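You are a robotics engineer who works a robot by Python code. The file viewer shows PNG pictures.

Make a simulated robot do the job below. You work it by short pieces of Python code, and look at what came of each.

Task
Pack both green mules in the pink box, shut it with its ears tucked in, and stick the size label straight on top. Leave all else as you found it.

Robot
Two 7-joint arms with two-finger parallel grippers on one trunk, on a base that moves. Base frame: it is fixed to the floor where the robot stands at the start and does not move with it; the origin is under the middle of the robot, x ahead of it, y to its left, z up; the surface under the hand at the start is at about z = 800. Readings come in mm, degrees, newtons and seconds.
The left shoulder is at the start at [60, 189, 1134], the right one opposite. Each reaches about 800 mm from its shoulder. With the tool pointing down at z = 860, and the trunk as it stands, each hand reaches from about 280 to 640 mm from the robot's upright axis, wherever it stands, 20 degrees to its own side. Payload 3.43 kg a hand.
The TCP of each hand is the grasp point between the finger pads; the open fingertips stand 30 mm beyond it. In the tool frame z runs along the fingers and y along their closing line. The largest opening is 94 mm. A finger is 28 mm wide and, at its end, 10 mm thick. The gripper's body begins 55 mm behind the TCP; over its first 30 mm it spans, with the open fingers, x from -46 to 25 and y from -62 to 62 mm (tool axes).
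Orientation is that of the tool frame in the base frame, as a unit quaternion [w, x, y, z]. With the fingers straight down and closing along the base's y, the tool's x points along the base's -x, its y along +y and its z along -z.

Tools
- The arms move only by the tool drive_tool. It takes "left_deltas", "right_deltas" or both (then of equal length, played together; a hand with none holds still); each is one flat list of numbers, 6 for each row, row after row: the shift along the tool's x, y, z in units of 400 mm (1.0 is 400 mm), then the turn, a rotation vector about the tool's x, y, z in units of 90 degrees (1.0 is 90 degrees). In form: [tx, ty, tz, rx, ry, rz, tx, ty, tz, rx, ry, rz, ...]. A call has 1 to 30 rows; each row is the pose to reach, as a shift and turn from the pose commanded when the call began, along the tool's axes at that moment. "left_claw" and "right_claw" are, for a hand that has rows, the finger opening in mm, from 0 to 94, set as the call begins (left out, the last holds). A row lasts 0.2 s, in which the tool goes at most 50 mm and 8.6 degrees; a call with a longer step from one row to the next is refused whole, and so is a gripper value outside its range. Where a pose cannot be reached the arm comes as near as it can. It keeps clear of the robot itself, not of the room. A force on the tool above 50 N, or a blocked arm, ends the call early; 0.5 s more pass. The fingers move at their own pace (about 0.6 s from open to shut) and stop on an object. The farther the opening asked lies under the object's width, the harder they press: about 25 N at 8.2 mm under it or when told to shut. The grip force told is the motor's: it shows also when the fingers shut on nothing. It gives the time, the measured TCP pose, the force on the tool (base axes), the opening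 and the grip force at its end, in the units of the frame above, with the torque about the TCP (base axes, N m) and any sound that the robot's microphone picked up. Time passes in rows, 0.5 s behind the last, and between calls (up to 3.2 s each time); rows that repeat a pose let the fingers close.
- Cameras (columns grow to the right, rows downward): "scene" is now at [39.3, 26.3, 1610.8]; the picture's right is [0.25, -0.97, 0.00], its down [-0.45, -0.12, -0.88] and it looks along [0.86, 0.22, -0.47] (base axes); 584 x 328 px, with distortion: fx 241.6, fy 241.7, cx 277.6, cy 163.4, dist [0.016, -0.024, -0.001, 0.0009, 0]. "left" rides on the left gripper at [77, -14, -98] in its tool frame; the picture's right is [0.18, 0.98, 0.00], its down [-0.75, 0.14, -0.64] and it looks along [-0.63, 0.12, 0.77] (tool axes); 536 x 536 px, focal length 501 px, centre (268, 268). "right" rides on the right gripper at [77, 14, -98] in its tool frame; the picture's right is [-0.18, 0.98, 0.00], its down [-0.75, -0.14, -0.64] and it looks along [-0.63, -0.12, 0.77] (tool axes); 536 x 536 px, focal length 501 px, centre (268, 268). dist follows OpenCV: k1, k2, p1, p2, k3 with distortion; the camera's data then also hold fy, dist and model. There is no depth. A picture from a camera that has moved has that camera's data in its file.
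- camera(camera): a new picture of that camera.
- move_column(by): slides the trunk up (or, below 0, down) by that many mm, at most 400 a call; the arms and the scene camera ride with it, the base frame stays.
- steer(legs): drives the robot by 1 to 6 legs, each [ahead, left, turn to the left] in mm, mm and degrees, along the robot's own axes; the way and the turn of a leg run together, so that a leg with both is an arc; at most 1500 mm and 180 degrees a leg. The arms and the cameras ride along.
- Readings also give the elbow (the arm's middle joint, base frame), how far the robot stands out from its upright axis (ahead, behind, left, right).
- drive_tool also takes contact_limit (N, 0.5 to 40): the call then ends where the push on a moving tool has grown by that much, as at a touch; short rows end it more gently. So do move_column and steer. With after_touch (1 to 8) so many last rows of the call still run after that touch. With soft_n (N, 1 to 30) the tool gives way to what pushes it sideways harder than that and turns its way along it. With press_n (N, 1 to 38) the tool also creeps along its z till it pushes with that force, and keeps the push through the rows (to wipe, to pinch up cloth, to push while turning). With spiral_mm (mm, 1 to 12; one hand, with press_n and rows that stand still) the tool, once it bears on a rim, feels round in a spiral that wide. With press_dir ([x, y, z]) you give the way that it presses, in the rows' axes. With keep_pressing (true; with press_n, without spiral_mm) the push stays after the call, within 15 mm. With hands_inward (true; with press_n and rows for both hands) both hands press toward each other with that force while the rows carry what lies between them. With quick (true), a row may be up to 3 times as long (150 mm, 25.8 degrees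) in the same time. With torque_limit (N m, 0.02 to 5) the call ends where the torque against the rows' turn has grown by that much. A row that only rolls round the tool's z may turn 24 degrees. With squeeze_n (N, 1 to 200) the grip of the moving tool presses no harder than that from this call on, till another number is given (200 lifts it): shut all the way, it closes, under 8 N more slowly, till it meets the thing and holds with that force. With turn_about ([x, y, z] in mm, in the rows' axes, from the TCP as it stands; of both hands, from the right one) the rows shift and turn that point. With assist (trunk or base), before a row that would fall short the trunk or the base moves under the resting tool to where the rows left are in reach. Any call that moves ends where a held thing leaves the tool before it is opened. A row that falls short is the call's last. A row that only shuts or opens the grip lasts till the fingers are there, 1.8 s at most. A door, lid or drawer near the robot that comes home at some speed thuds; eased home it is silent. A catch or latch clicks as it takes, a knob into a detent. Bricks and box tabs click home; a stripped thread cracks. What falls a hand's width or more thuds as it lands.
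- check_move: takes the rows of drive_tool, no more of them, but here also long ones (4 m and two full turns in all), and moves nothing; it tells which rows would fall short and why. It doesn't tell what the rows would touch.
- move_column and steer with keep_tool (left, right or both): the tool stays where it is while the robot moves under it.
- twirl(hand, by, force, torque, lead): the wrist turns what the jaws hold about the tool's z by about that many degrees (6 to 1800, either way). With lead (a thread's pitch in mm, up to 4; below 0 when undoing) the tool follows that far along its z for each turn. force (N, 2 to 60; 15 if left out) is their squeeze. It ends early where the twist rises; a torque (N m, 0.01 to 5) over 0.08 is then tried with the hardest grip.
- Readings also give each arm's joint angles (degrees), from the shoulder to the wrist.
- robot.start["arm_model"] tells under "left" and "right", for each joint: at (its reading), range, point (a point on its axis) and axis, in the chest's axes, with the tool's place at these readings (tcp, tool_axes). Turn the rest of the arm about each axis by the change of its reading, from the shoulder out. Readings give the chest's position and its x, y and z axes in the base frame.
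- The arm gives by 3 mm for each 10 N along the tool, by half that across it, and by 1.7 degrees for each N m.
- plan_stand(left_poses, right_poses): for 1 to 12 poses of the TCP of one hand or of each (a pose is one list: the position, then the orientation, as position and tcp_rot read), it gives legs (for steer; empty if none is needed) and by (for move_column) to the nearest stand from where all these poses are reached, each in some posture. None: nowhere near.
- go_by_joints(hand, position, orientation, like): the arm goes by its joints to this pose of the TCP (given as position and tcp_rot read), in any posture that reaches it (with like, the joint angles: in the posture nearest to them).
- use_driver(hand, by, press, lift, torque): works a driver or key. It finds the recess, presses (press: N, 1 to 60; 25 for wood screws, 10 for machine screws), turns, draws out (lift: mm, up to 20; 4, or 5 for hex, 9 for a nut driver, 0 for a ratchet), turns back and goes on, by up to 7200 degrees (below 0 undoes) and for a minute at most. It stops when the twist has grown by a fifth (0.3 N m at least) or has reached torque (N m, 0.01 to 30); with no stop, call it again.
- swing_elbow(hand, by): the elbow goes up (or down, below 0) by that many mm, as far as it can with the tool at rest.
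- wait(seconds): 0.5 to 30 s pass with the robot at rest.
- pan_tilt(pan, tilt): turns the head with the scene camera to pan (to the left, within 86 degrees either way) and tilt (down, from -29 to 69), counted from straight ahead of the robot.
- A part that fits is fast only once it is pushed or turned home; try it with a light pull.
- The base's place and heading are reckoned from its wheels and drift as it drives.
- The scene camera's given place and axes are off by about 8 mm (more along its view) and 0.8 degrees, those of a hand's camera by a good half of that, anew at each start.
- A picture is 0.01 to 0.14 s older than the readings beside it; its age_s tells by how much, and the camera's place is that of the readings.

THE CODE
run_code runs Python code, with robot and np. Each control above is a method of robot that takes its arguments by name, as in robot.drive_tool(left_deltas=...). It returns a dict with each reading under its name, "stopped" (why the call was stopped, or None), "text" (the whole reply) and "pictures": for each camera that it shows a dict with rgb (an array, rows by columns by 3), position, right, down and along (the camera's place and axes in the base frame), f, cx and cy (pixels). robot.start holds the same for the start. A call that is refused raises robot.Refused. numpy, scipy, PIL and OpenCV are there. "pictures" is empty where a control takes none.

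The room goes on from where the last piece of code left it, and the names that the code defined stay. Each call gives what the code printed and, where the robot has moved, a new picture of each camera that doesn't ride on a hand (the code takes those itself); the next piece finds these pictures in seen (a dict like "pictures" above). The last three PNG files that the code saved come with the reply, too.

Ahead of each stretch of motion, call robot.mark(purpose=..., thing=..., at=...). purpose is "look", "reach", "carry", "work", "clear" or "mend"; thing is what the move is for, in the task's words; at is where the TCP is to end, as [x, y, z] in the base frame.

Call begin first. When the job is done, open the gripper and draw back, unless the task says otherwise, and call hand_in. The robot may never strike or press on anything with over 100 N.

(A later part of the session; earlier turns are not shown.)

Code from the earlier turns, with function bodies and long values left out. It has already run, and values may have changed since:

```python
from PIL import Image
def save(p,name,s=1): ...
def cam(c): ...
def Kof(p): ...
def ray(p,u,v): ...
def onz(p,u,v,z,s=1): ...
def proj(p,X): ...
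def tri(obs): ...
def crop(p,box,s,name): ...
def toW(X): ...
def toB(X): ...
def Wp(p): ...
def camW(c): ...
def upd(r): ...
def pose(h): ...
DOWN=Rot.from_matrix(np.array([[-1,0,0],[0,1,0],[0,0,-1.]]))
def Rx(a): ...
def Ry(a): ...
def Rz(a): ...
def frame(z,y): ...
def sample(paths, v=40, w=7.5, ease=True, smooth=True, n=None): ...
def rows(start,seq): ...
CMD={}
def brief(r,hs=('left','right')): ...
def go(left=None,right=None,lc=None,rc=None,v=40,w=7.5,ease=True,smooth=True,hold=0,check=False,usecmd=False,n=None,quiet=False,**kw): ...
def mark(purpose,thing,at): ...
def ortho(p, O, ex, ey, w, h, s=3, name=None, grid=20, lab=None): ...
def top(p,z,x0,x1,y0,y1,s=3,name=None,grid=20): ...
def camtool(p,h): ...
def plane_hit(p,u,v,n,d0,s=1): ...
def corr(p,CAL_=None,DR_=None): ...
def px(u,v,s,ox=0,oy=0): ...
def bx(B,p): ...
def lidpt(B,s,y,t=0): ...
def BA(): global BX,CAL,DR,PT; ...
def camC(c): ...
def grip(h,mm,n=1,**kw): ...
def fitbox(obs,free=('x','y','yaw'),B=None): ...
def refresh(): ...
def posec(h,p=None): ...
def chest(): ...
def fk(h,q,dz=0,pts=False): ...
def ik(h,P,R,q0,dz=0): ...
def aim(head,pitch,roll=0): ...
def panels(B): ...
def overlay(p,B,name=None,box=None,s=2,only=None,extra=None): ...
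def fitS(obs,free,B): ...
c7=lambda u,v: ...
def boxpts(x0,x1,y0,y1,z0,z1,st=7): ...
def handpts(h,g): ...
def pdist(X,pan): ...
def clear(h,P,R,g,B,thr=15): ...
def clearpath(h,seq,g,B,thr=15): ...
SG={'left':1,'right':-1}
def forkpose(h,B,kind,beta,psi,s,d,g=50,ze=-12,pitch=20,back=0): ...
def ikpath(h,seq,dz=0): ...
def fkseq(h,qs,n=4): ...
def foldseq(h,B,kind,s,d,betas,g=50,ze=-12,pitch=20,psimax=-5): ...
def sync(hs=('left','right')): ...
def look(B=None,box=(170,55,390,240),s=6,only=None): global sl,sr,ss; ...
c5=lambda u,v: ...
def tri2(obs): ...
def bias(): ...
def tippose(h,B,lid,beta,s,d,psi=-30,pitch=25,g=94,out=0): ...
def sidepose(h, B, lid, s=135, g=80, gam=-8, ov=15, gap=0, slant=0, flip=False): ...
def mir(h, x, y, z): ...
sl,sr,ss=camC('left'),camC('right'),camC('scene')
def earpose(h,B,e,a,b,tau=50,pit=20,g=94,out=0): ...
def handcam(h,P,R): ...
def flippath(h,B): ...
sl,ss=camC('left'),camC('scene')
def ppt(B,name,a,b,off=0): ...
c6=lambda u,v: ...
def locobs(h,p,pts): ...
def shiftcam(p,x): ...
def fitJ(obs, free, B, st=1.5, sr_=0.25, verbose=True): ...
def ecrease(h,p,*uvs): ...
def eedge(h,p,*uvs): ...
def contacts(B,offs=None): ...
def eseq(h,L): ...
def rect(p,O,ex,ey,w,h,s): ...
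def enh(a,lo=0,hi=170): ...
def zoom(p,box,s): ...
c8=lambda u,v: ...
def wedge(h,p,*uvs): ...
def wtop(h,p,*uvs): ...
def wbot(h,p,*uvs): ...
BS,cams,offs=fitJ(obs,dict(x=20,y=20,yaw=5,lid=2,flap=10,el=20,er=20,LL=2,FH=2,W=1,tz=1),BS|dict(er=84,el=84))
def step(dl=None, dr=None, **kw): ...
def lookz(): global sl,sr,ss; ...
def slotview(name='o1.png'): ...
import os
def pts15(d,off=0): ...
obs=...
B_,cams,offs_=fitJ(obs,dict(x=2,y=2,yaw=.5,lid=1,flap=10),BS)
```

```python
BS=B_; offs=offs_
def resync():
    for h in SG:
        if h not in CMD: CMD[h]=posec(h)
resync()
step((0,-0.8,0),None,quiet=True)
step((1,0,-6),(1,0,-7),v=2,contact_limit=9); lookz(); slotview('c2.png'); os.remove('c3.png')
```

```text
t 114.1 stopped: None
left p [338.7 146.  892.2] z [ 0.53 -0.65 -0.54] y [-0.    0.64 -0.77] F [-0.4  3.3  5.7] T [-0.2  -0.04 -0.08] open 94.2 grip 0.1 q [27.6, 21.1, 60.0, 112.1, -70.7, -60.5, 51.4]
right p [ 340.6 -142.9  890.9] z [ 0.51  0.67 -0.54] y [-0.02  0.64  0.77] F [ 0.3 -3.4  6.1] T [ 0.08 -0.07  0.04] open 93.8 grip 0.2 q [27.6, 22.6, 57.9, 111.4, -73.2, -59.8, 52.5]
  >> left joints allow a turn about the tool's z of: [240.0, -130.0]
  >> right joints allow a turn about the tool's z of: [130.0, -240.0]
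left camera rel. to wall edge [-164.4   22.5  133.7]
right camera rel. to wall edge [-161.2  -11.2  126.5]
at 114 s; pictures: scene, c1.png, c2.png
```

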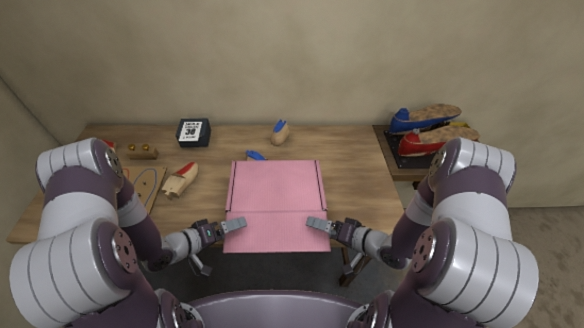

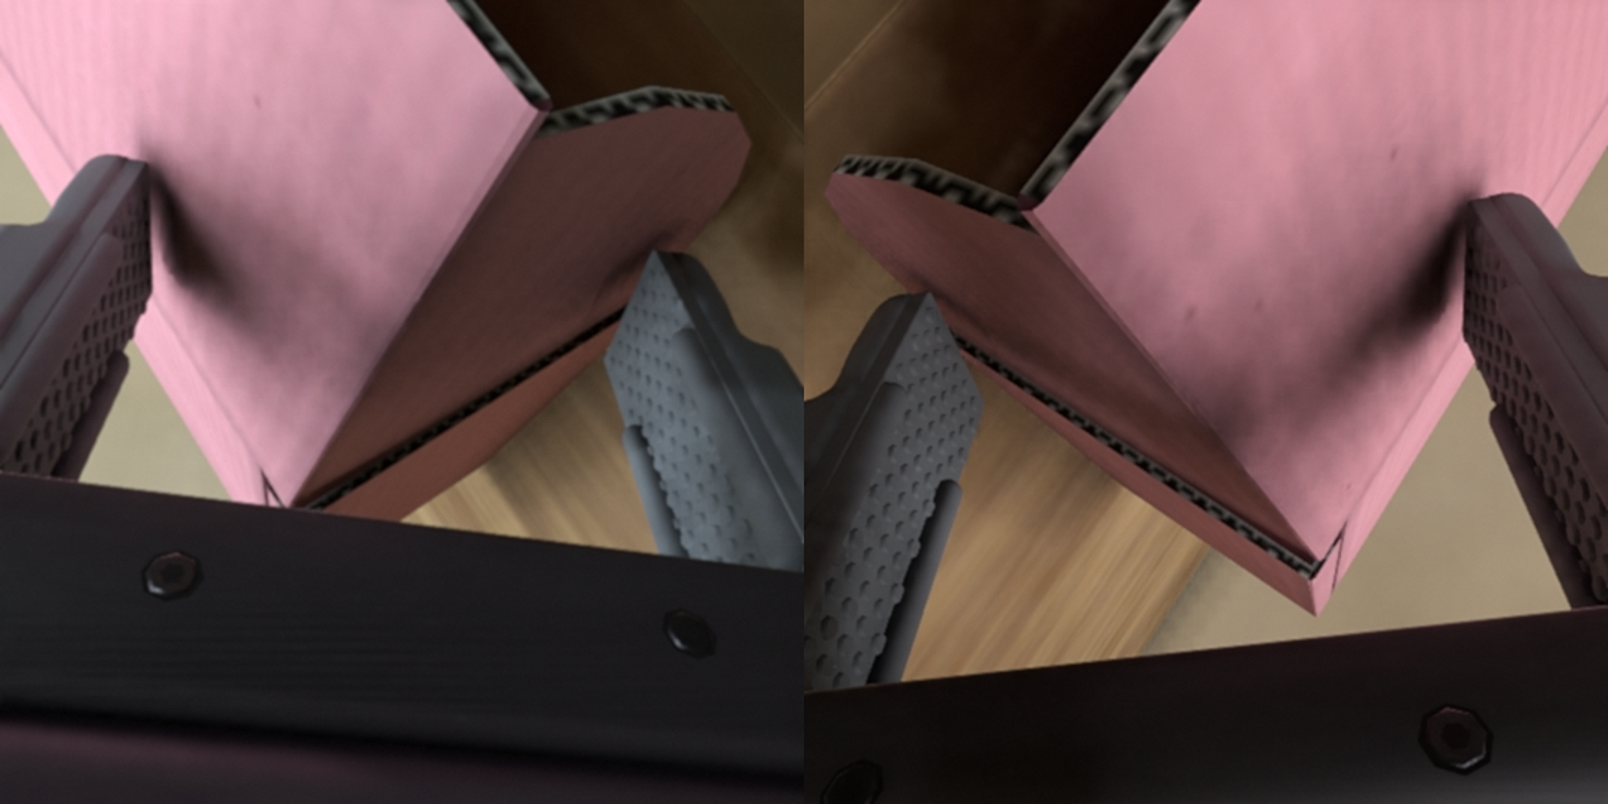

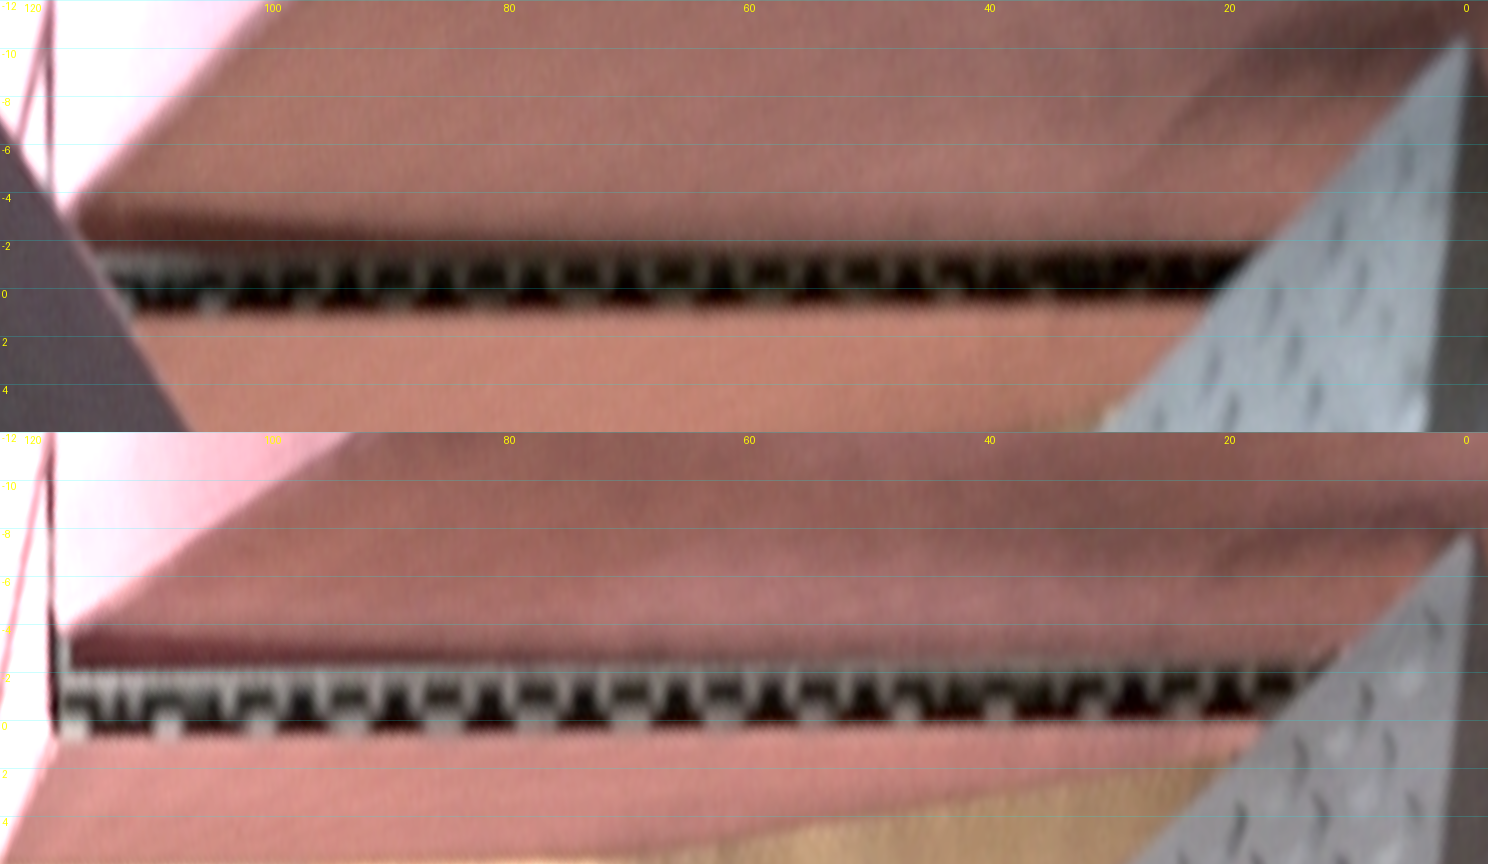

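```python
obs=locobs('left',sl,pts15(dict(lc=(261,465),fe=(533,104))))+wedge('left',sl,(608/0.75,328/0.75),(325/.75,511/.75))+wbot('left',sl,(600/.75,360/.75),(490/.75,460/.75))
obs+=locobs('right',sr,pts15(dict(bt=(1316,616),ft=(1312,579),lc=(1348,520),fe=(1040,207)),804))+wedge('right',sr,((965-804)/.75,352/.75))
B_,cams,offs_=fitJ(obs,dict(x=3,y=2,yaw=.5,lid=1,flap=20),BS)
for h in SG:
    t=ppt(B_,'ear'+h[0],7,108); print(h,'tip x rel. front',Rz(B_['yaw']).inv().apply(t-bx(B_,[0,0,0]))[0].round(1))
overlay(ss,B_,'c1.png',(190,140,370,270),8,only=('lid','flap','out'))
Image.fromarray(np.hstack([np.array(overlay(cams['left'],B_,s=1.5,only=('earl','outl','flap','lid'))),np.array(overlay(cams['right'],B_,s=1.5,only=('earr','outr','flap','lid')))])).save('c3.png')
```

```text
{'x': 392.1, 'y': 2.2, 'yaw': 0.9, 'lid': -0.2, 'flap': 12.0}
res [ 0.2  1.6  0.2 -0.  -0.3  2.8  0.7 -1.1  0.6  0.6 -0.4  0.  -0.3 -0.4  0.2 -0.   0.2]
{'left': array([-0.8, -0.5,  0.5, -0.1, -0.1,  0. ]), 'right': array([ 1. ,  0.6,  0.2, -0.3, -0. ,  0. ])}
left tip x rel. front 13.0
right tip x rel. front 13.0
at 114 s; pictures: c1.png, c3.png
```

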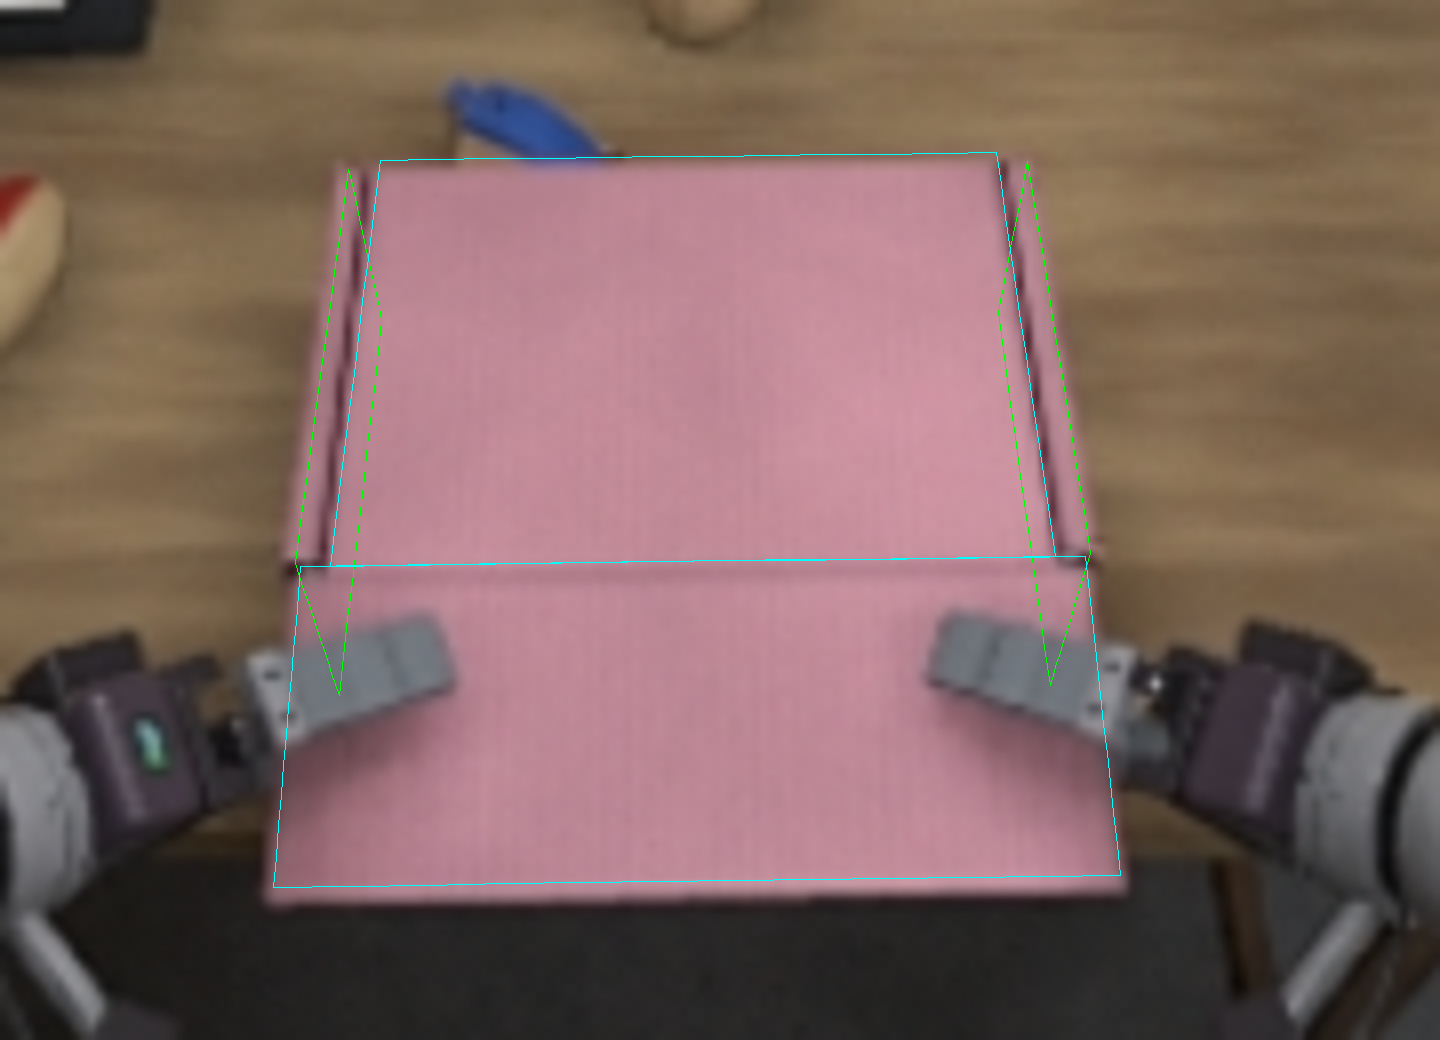

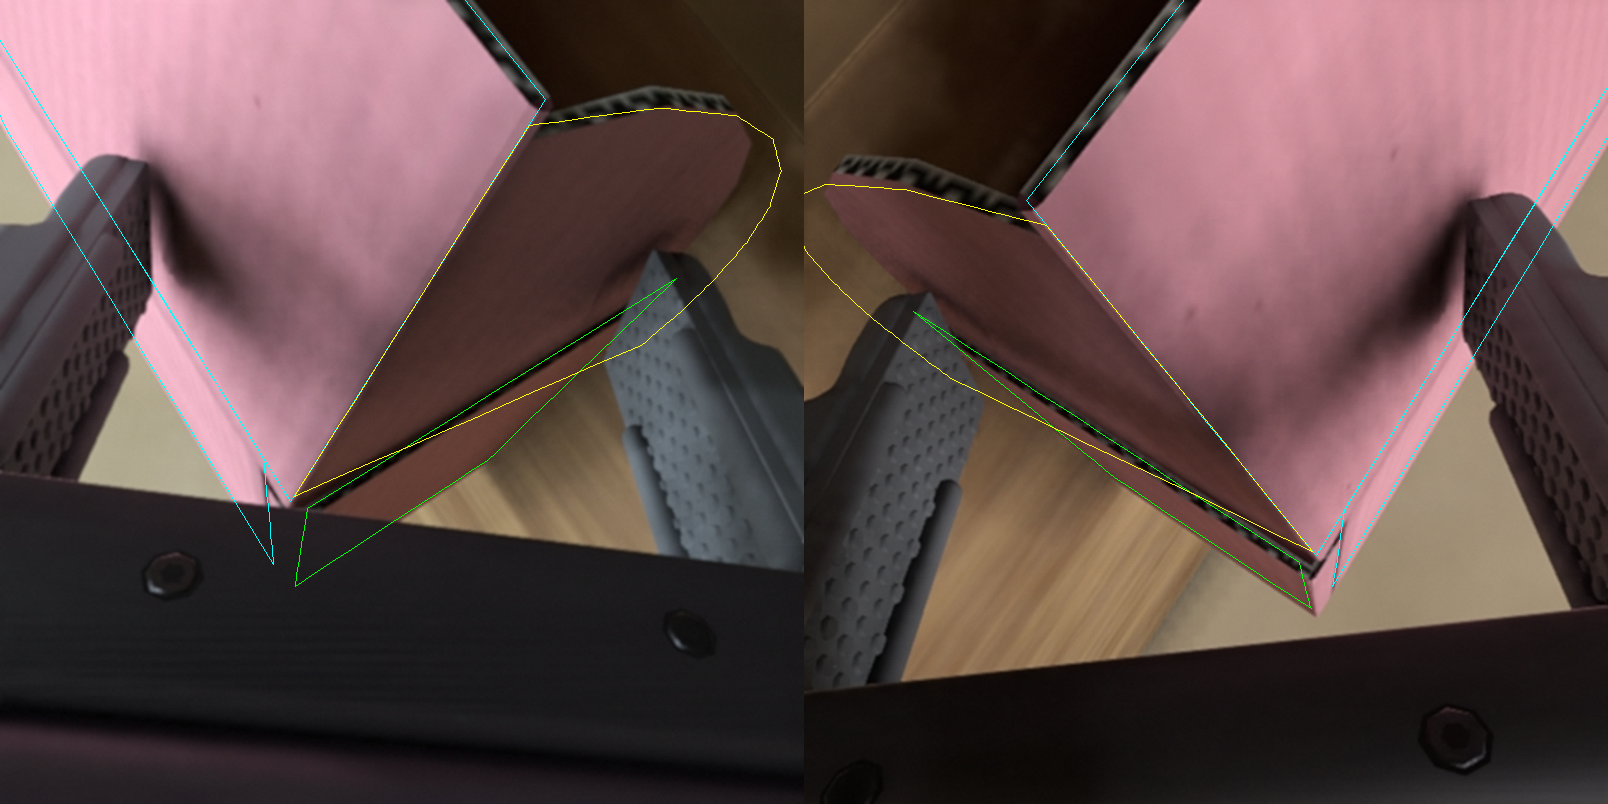

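```python
BS=B_|dict(el=90.,er=90.,lid=0.); offs=offs_
def flappose(h,B,th,a,y,tau,pit=31,g=94,n0=1.7,both=False):
    sg=SG[h]; o,e1,e2,_=panels(B|dict(flap=th))['flap']; nout=-np.cross(e1,e2)
    R=Rz(B['yaw'])*Rx(-sg*tau)*DOWN*Ry(-pit)
    if R.as_matrix()[0,2]*pit<0: R=Rz(B['yaw'])*Rx(-sg*tau)*DOWN*Ry(pit)
    V=R.apply(np.array([[14*i,s_*(g/2+t),30] for i in(-1,1) for t in(0,9) for s_ in ((-sg,sg) if both else (-sg,))]))
    P=o+a*e1+y*e2-R.apply([14,0 if both else -sg*g/2,30]); P+=nout*(n0-((P+V-o)@nout).min())
    return P,R
contacts(BS,offs)
for h in SG: print(h,flappose(h,BS,12,48,SG[h]*89,50)[0],CMD[h][0])
F1={h:[flappose(h,BS,t,a,SG[h]*89,ta) for t,a,ta in [(20,51,44),(30,57,35),(38,62,29),(45,68,25)]] for h in SG}
for (P,R),t in zip(F1['left'],(20,30,38,45)): print(P.round(0),clear('left',P,R,94,BS|dict(flap=t),25))
S=go(left=F1['left'],right=F1['right'],usecmd=True,check=True,v=6,w=4); print(ikpath('left',S['left'])[-1])
```

```text
left ear contact a,b,n [array([59.4, 68.8,  3.1]), array([60.7, 75.6,  8.8])] inner tip a,y,n [45.  90.2  2. ] P-cmd [-1.   0.4  2.1]
right ear contact a,b,n [array([62.1, 68.2,  1.3]), array([63.5, 75. ,  7. ])] inner tip a,y,n [ 47.8 -88.3   2.6] P-cmd [-0.6 -0.2  2.6]
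left [336.3  145.8  893.39] [340.45 146.54 891.99]
right [ 340.9  -143.03  893.39] [ 341.6  -142.11  891.46]
[335. 147. 892.] {'f+/earl': 7.9, 'f-/lid': 23.0, 'f-/flap': 0.2}
[332. 148. 891.] {'f+/earl': 17.3, 'f-/flap': 0.2}
[331. 147. 890.] {'f+/earl': 22.5, 'f-/flap': 0.2}
[329. 147. 885.] {'f-/flap': 0.2}
8 rows; every row is in reach
(array([ 10.,   4.,  66., 119., -38., -46.,  34.]), 0.0)
at 114 s; pictures: scene
```

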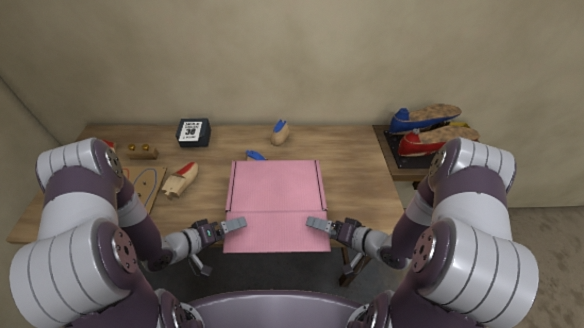

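```python
mark('work','front flap of the pink box',F1['left'][-1][0])
r=go(left=F1['left'],right=F1['right'],usecmd=True,v=6,w=4,contact_limit=12)
print(r['text'])
look()
```

```text
t 116.0 stopped: stopped in row 7 (right hand): the force on the tool changed by as much as was asked; the commanded pose now lies on the row's line, as far along as the tool got
left p [331.  147.3 893.7] z [ 0.53 -0.47 -0.7 ] y [-0.01  0.83 -0.56] F [ 0.1 -0.2  1.3] T [-0.13 -0.04  0.  ] open 94.2 grip 0.0 q [17.9, 8.9, 63.0, 119.2, -50.9, -51.6, 39.8]
right p [ 337.7 -145.7  894.3] z [ 0.52  0.5  -0.7 ] y [-0.02  0.82  0.57] F [ 0.6 -0.6  1.3] T [ 0.13  0.01 -0.01] open 93.8 grip 0.2 q [19.5, 11.2, 60.7, 117.6, -56.1, -50.6, 41.6]
  >> left joints allow a turn about the tool's z of: [230.0, -140.0]
  >> right joints allow a turn about the tool's z of: [140.0, -230.0]
  >> stopped in row 7 (right hand): the force on the tool changed by as much as was asked; the commanded pose now lies on the row's line, as far along as the tool got
t: 116.0
left_position: [446.3, -44.2, 893.7]
left_tcp_rot: [0.302, -0.217, 0.897, -0.238]
left_wrist_force: [0.2, -0.2, 1.3]
left_torque: [-0.11, -0.07, 0.0]
left_opening: 94.2
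left_gripper_force: 0.0
left_joint angles: [17.9, 8.9, 63.0, 119.2, -50.9, -51.6, 39.8]
left_elbow: [326.1, 25.6, 1310.1]
right_position: [536.0, -323.2, 894.3]
right_tcp_rot: [0.215, -0.063, 0.919, 0.324]
right_wrist_force: [0.7, -0.4, 1.3]
right_torque: [0.12, 0.05, -0.01]
right_opening: 93.8
right_gripper_force: 0.2
right_joint angles: [19.5, 11.2, 60.7, 117.6, -56.1, -50.6, 41.6]
right_elbow: [469.7, -451.4, 1311.0]
left joints allow a turn about the tool's z of: [230.0, -140.0]
right joints allow a turn about the tool's z of: [140.0, -230.0]
trunk travel left (down, up): [-710.0, 280.0]
robot x, y, heading: [170.8, -279.3, 16.3]
stands out: [367.0, 230.0, 304.0, 312.0]
chest position: [170.1, -276.8, 1135.7]
chest axes: [[0.9592, 0.2826, -0.0003], [-0.2826, 0.9592, 0.0001], [0.0003, 0.0, 1.0]]
head pan, tilt: [0.0, 50.1]
stopped in row 7 (right hand): the force on the tool changed by as much as was asked; the commanded pose now lies on the row's line, as far along as the tool got
at 116 s; pictures: scene, left.png, right.png, c1.png
```

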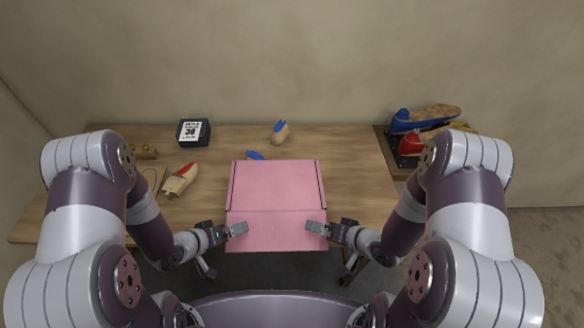

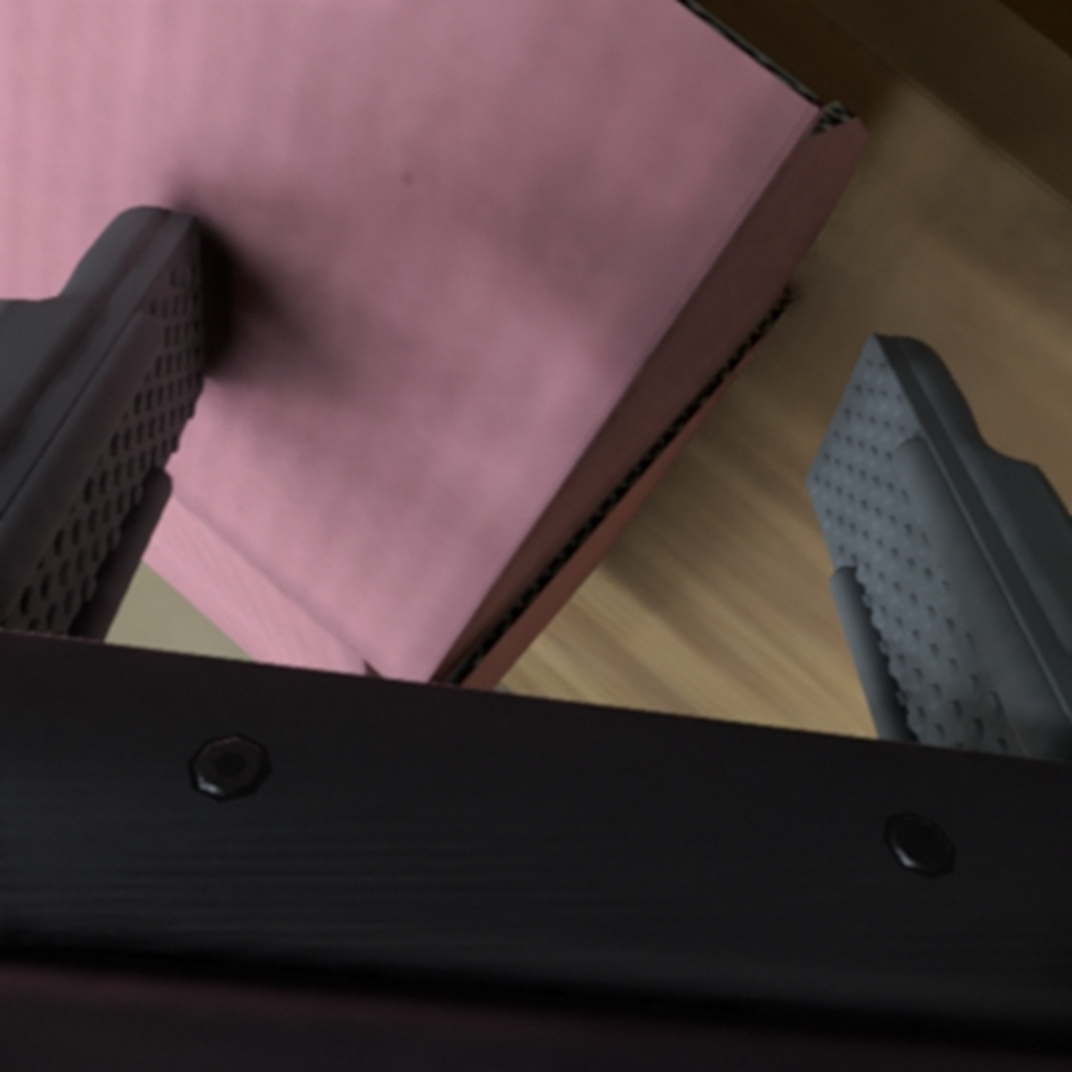

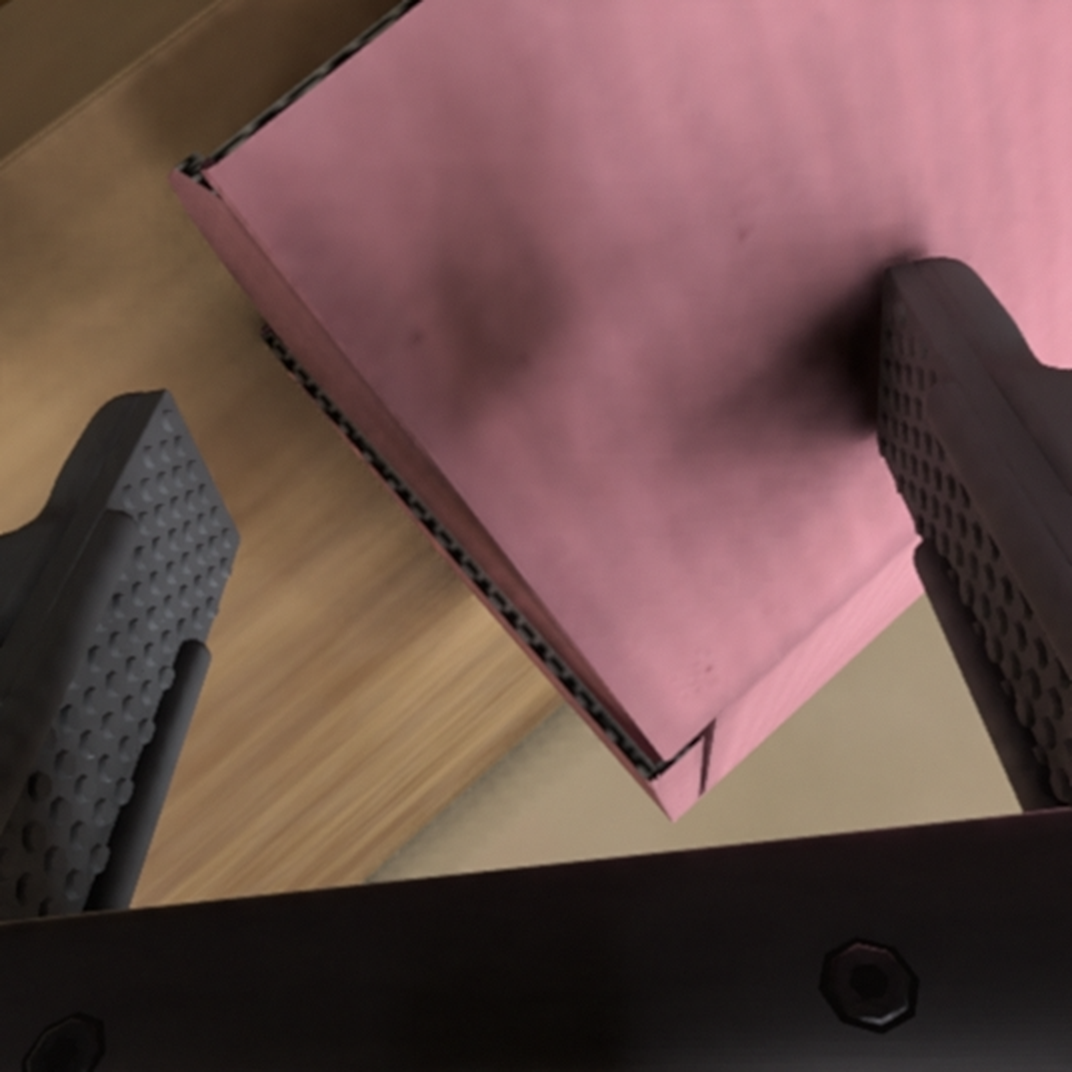

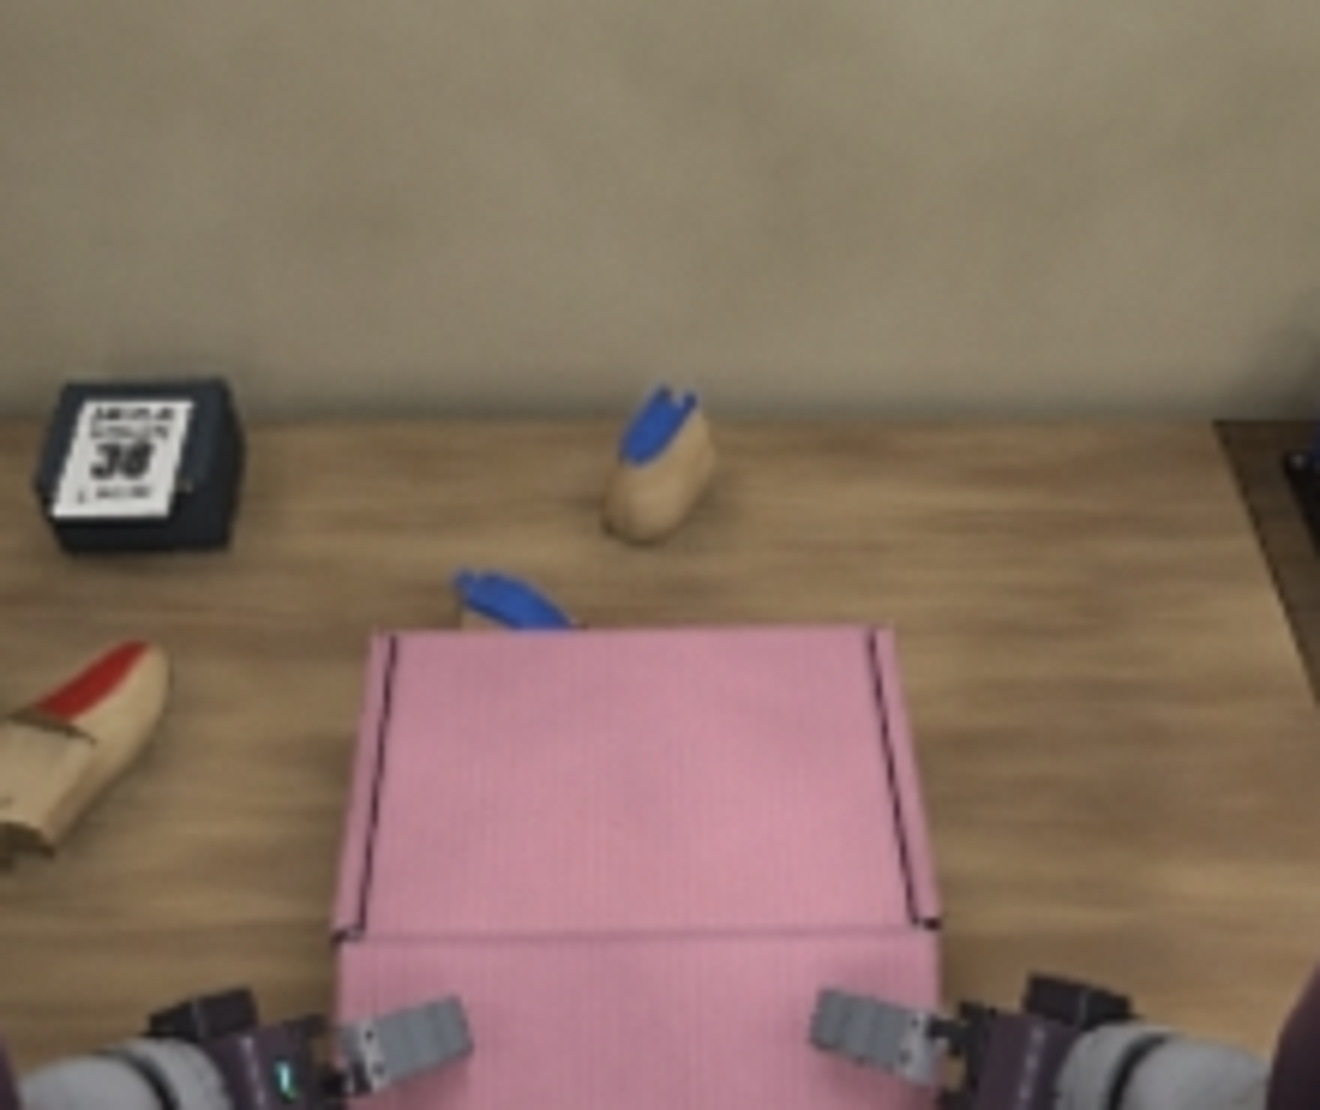

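```python
resync()
print(contacts.__doc__)
look(BS|dict(flap=25))
```

```text
None
at 116 s; pictures: left.png, right.png, c1.png
```

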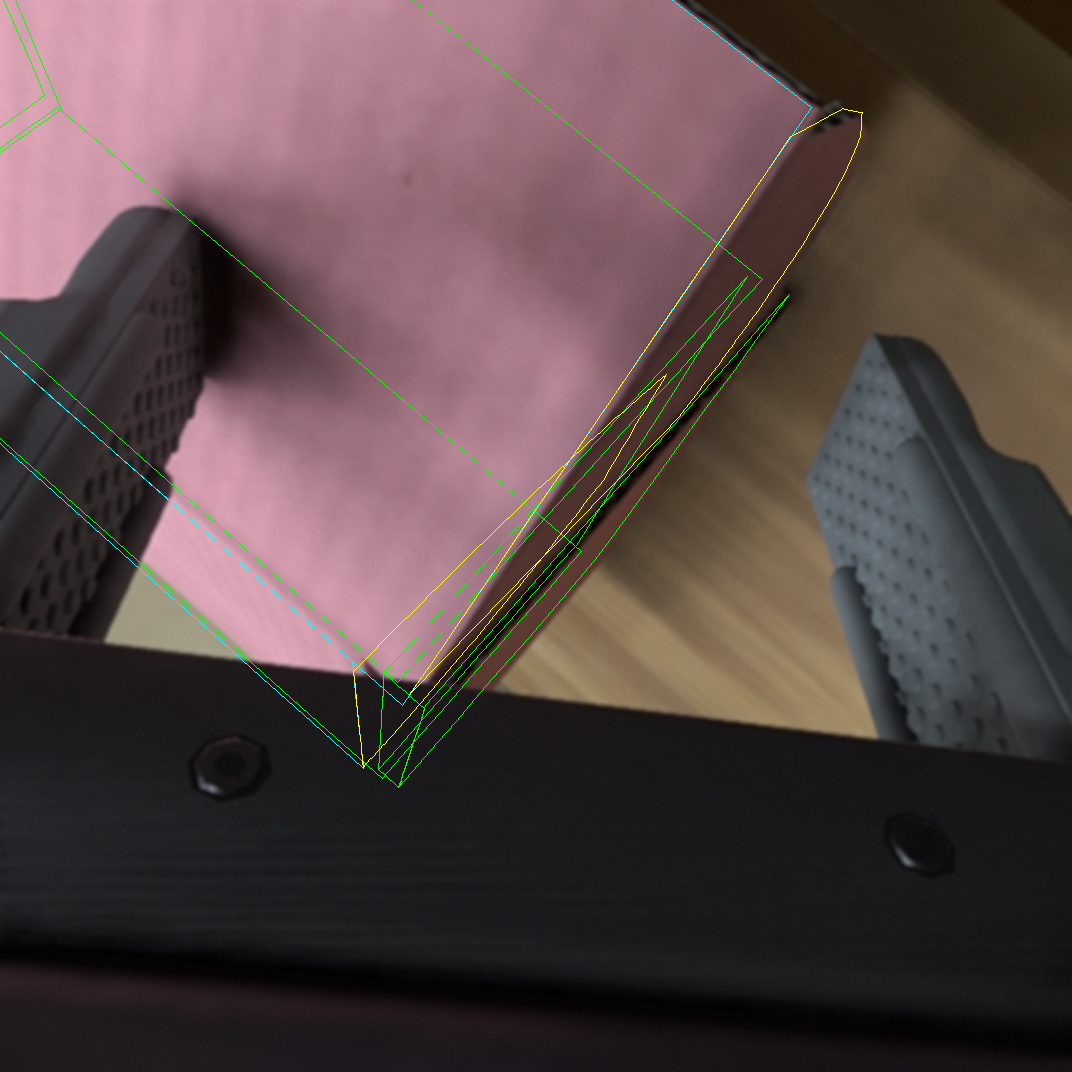

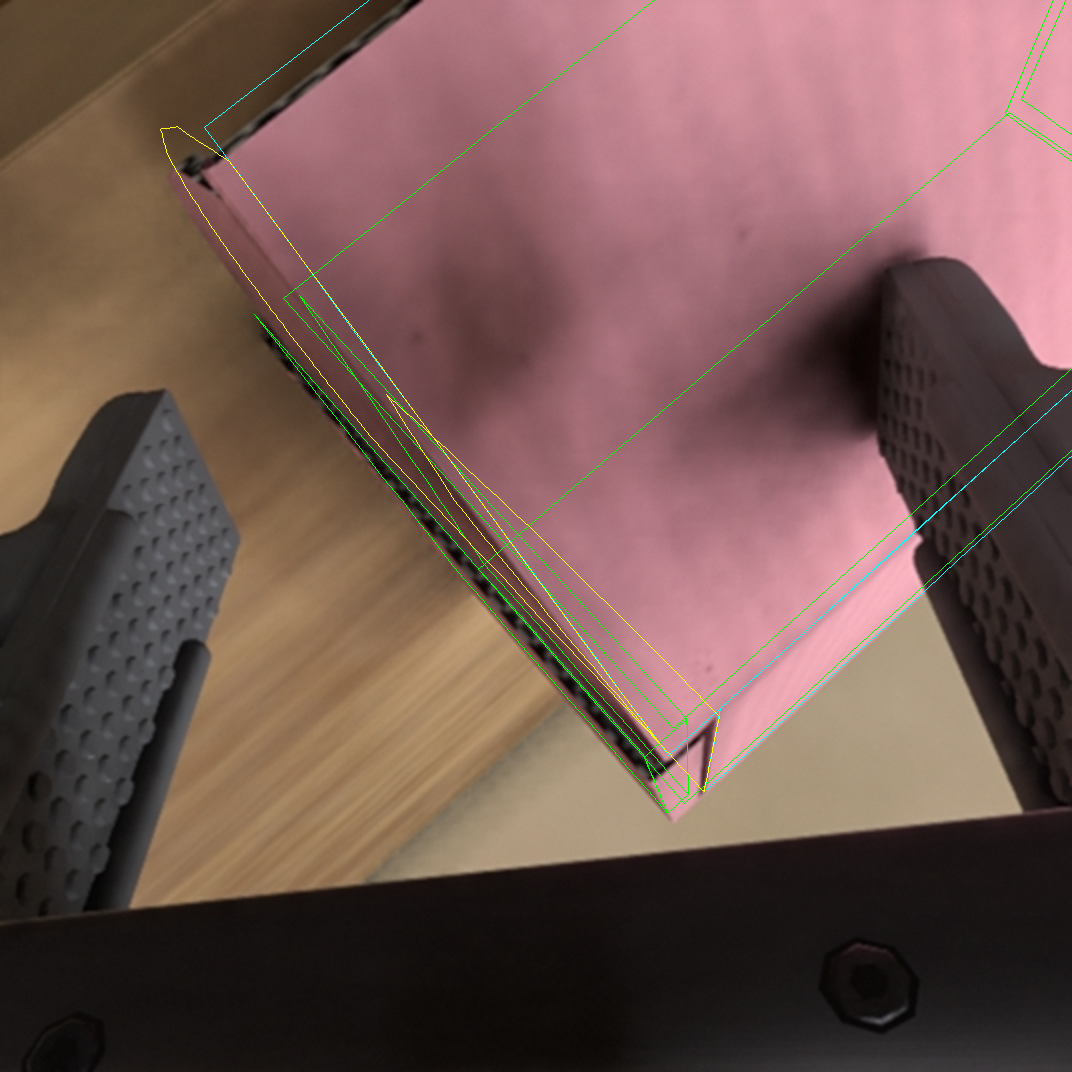

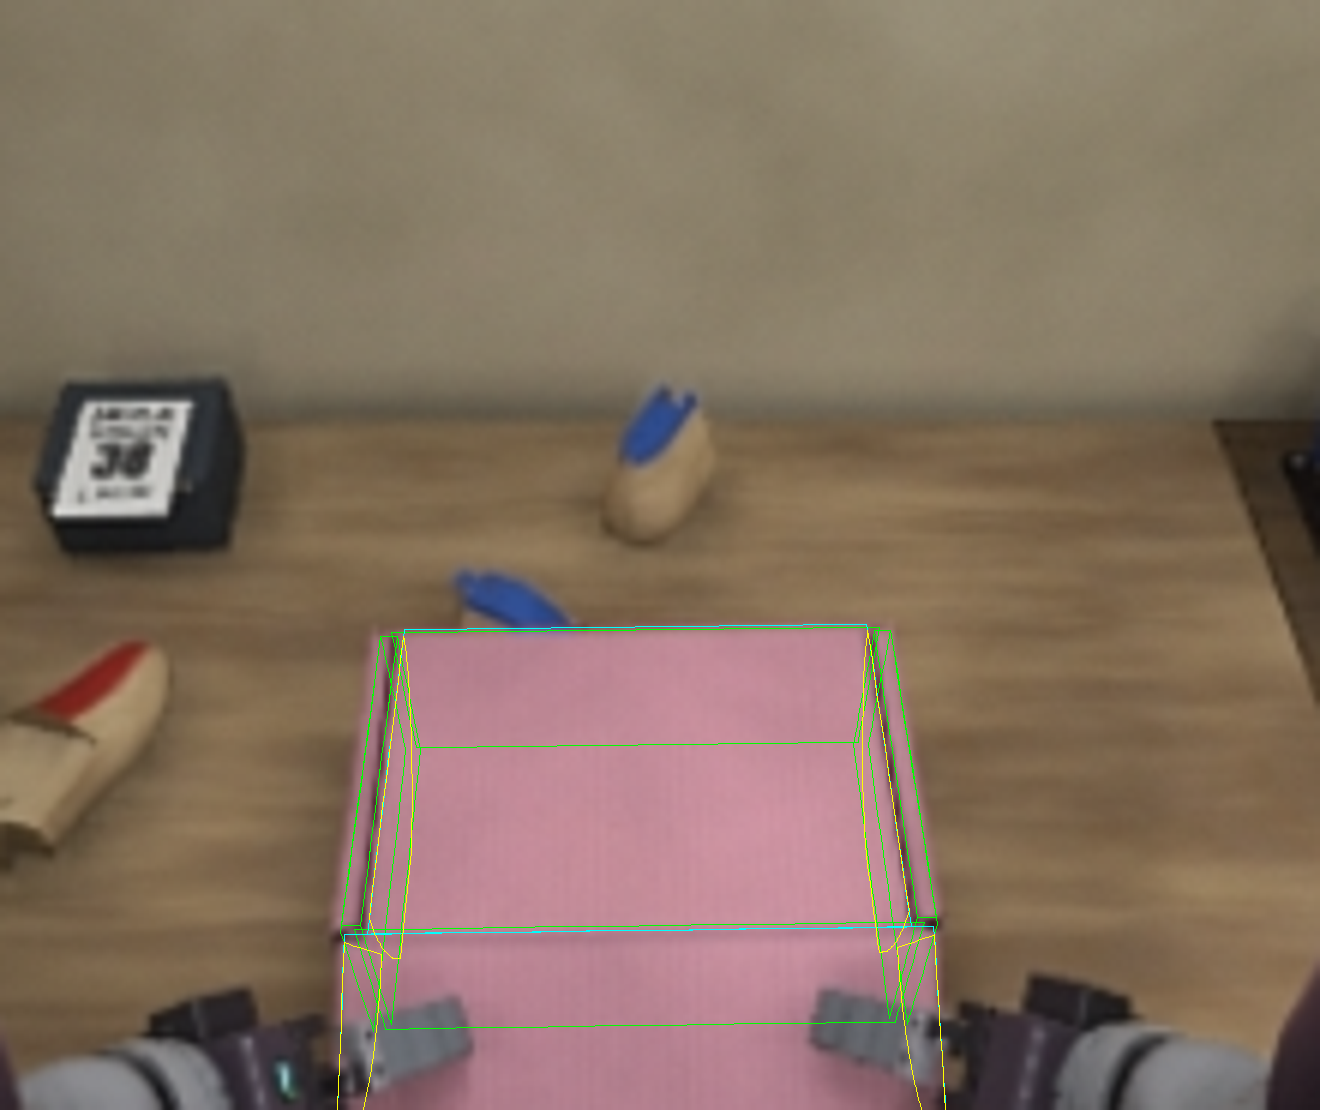

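```python
obs=locobs('left',sl,{'fe':(820,104),'fb':(792,292)})+locobs('right',sr,{'fe':(204,167),'fb':(264,330),'bt':(674,821),'lc':(714,722),'fc':(668,768)})
S6=lambda u,v:px(u,v,6)+np.array([170,55])
print(px(10,10,6))
obs+=[(('outl',195,117,1.5),ss,S6(375,634)),(('outr',195,117,1.5),ss,S6(890,626)),(('outl',0,117,1.5),ss,S6(333,936)),(('outr',0,117,1.5),ss,S6(941,922))]
B2,cams,offs2=fitJ(obs,dict(x=5,y=5,yaw=2,flap=10,lid=1),BS|dict(flap=26))
contacts(B2,offs2)
for h in SG:
    P,R=posec(h); print(h,P.round(1),clear(h,P,R,94,B2,12))
    o,e1,e2,_=panels(B2)['flap']
    for i in(-1,1):
        for t in (0,9):
            c=P+R.apply([14*i,-SG[h]*(47+t),30])-o; print('  ',i,t,np.array([c@e1,c@e2,-c@np.cross(e1,e2)]).round(1))
Image.fromarray(zoom(sl,(200,40,480,350),4)).save('c2.png'); Image.fromarray(zoom(sr,(60,60,380,420),4)).save('c3.png')
```

```text
[1.25 1.25]
{'x': 396.4, 'y': 2.1, 'yaw': 1.3, 'flap': 28.6, 'lid': -0.0}
res [-0.2 -0.5  0.3  1.5  0.2 -0.2 -1.8  0.8 -0.   0.1  0.2  1.4  0.6 -2.1 -0.1  0.6 -0.1  0.5  0.7 -1.2 -0.4 -0.5]
{'left': array([-0.4, -0.7,  1.4, -0.6,  0. ,  0.1]), 'right': array([-1. ,  0.8,  0.8, -0.2, -0.2, -0.3]), 'scene': array([ 1. , -0.1,  0. ,  0.3,  0.1,  0. ])}
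left ear contact a,b,n [array([84.6, 39.7, 19.5]), array([87. , 44.2, 27. ])] inner tip a,y,n [59.9 88.8  6.7] P-cmd [-0.4 -0.7  1.4]
right ear contact a,b,n [array([85.6, 38.1, 18.4]), array([88. , 42.6, 25.8])] inner tip a,y,n [ 60.1 -88.3   8.9] P-cmd [-1.   0.8  0.8]
left [331.5 147.6 893.3] {'f-/flap': 3.2}
   -1 0 [33.4 97.6  4.7]
   -1 9 [31.1 90.1  9.1]
   1 0 [60.2 89.5  5.4]
   1 9 [57.9 82.   9.8]
right [ 337.  -145.8  895. ] {'f+/flap': 5.5}
   -1 0 [ 32.9 -97.5   7. ]
   -1 9 [ 30.5 -90.1  11.5]
   1 0 [ 59.6 -89.2   7.7]
   1 9 [ 57.2 -81.8  12.2]
at 116 s; pictures: c2.png, c3.png
```

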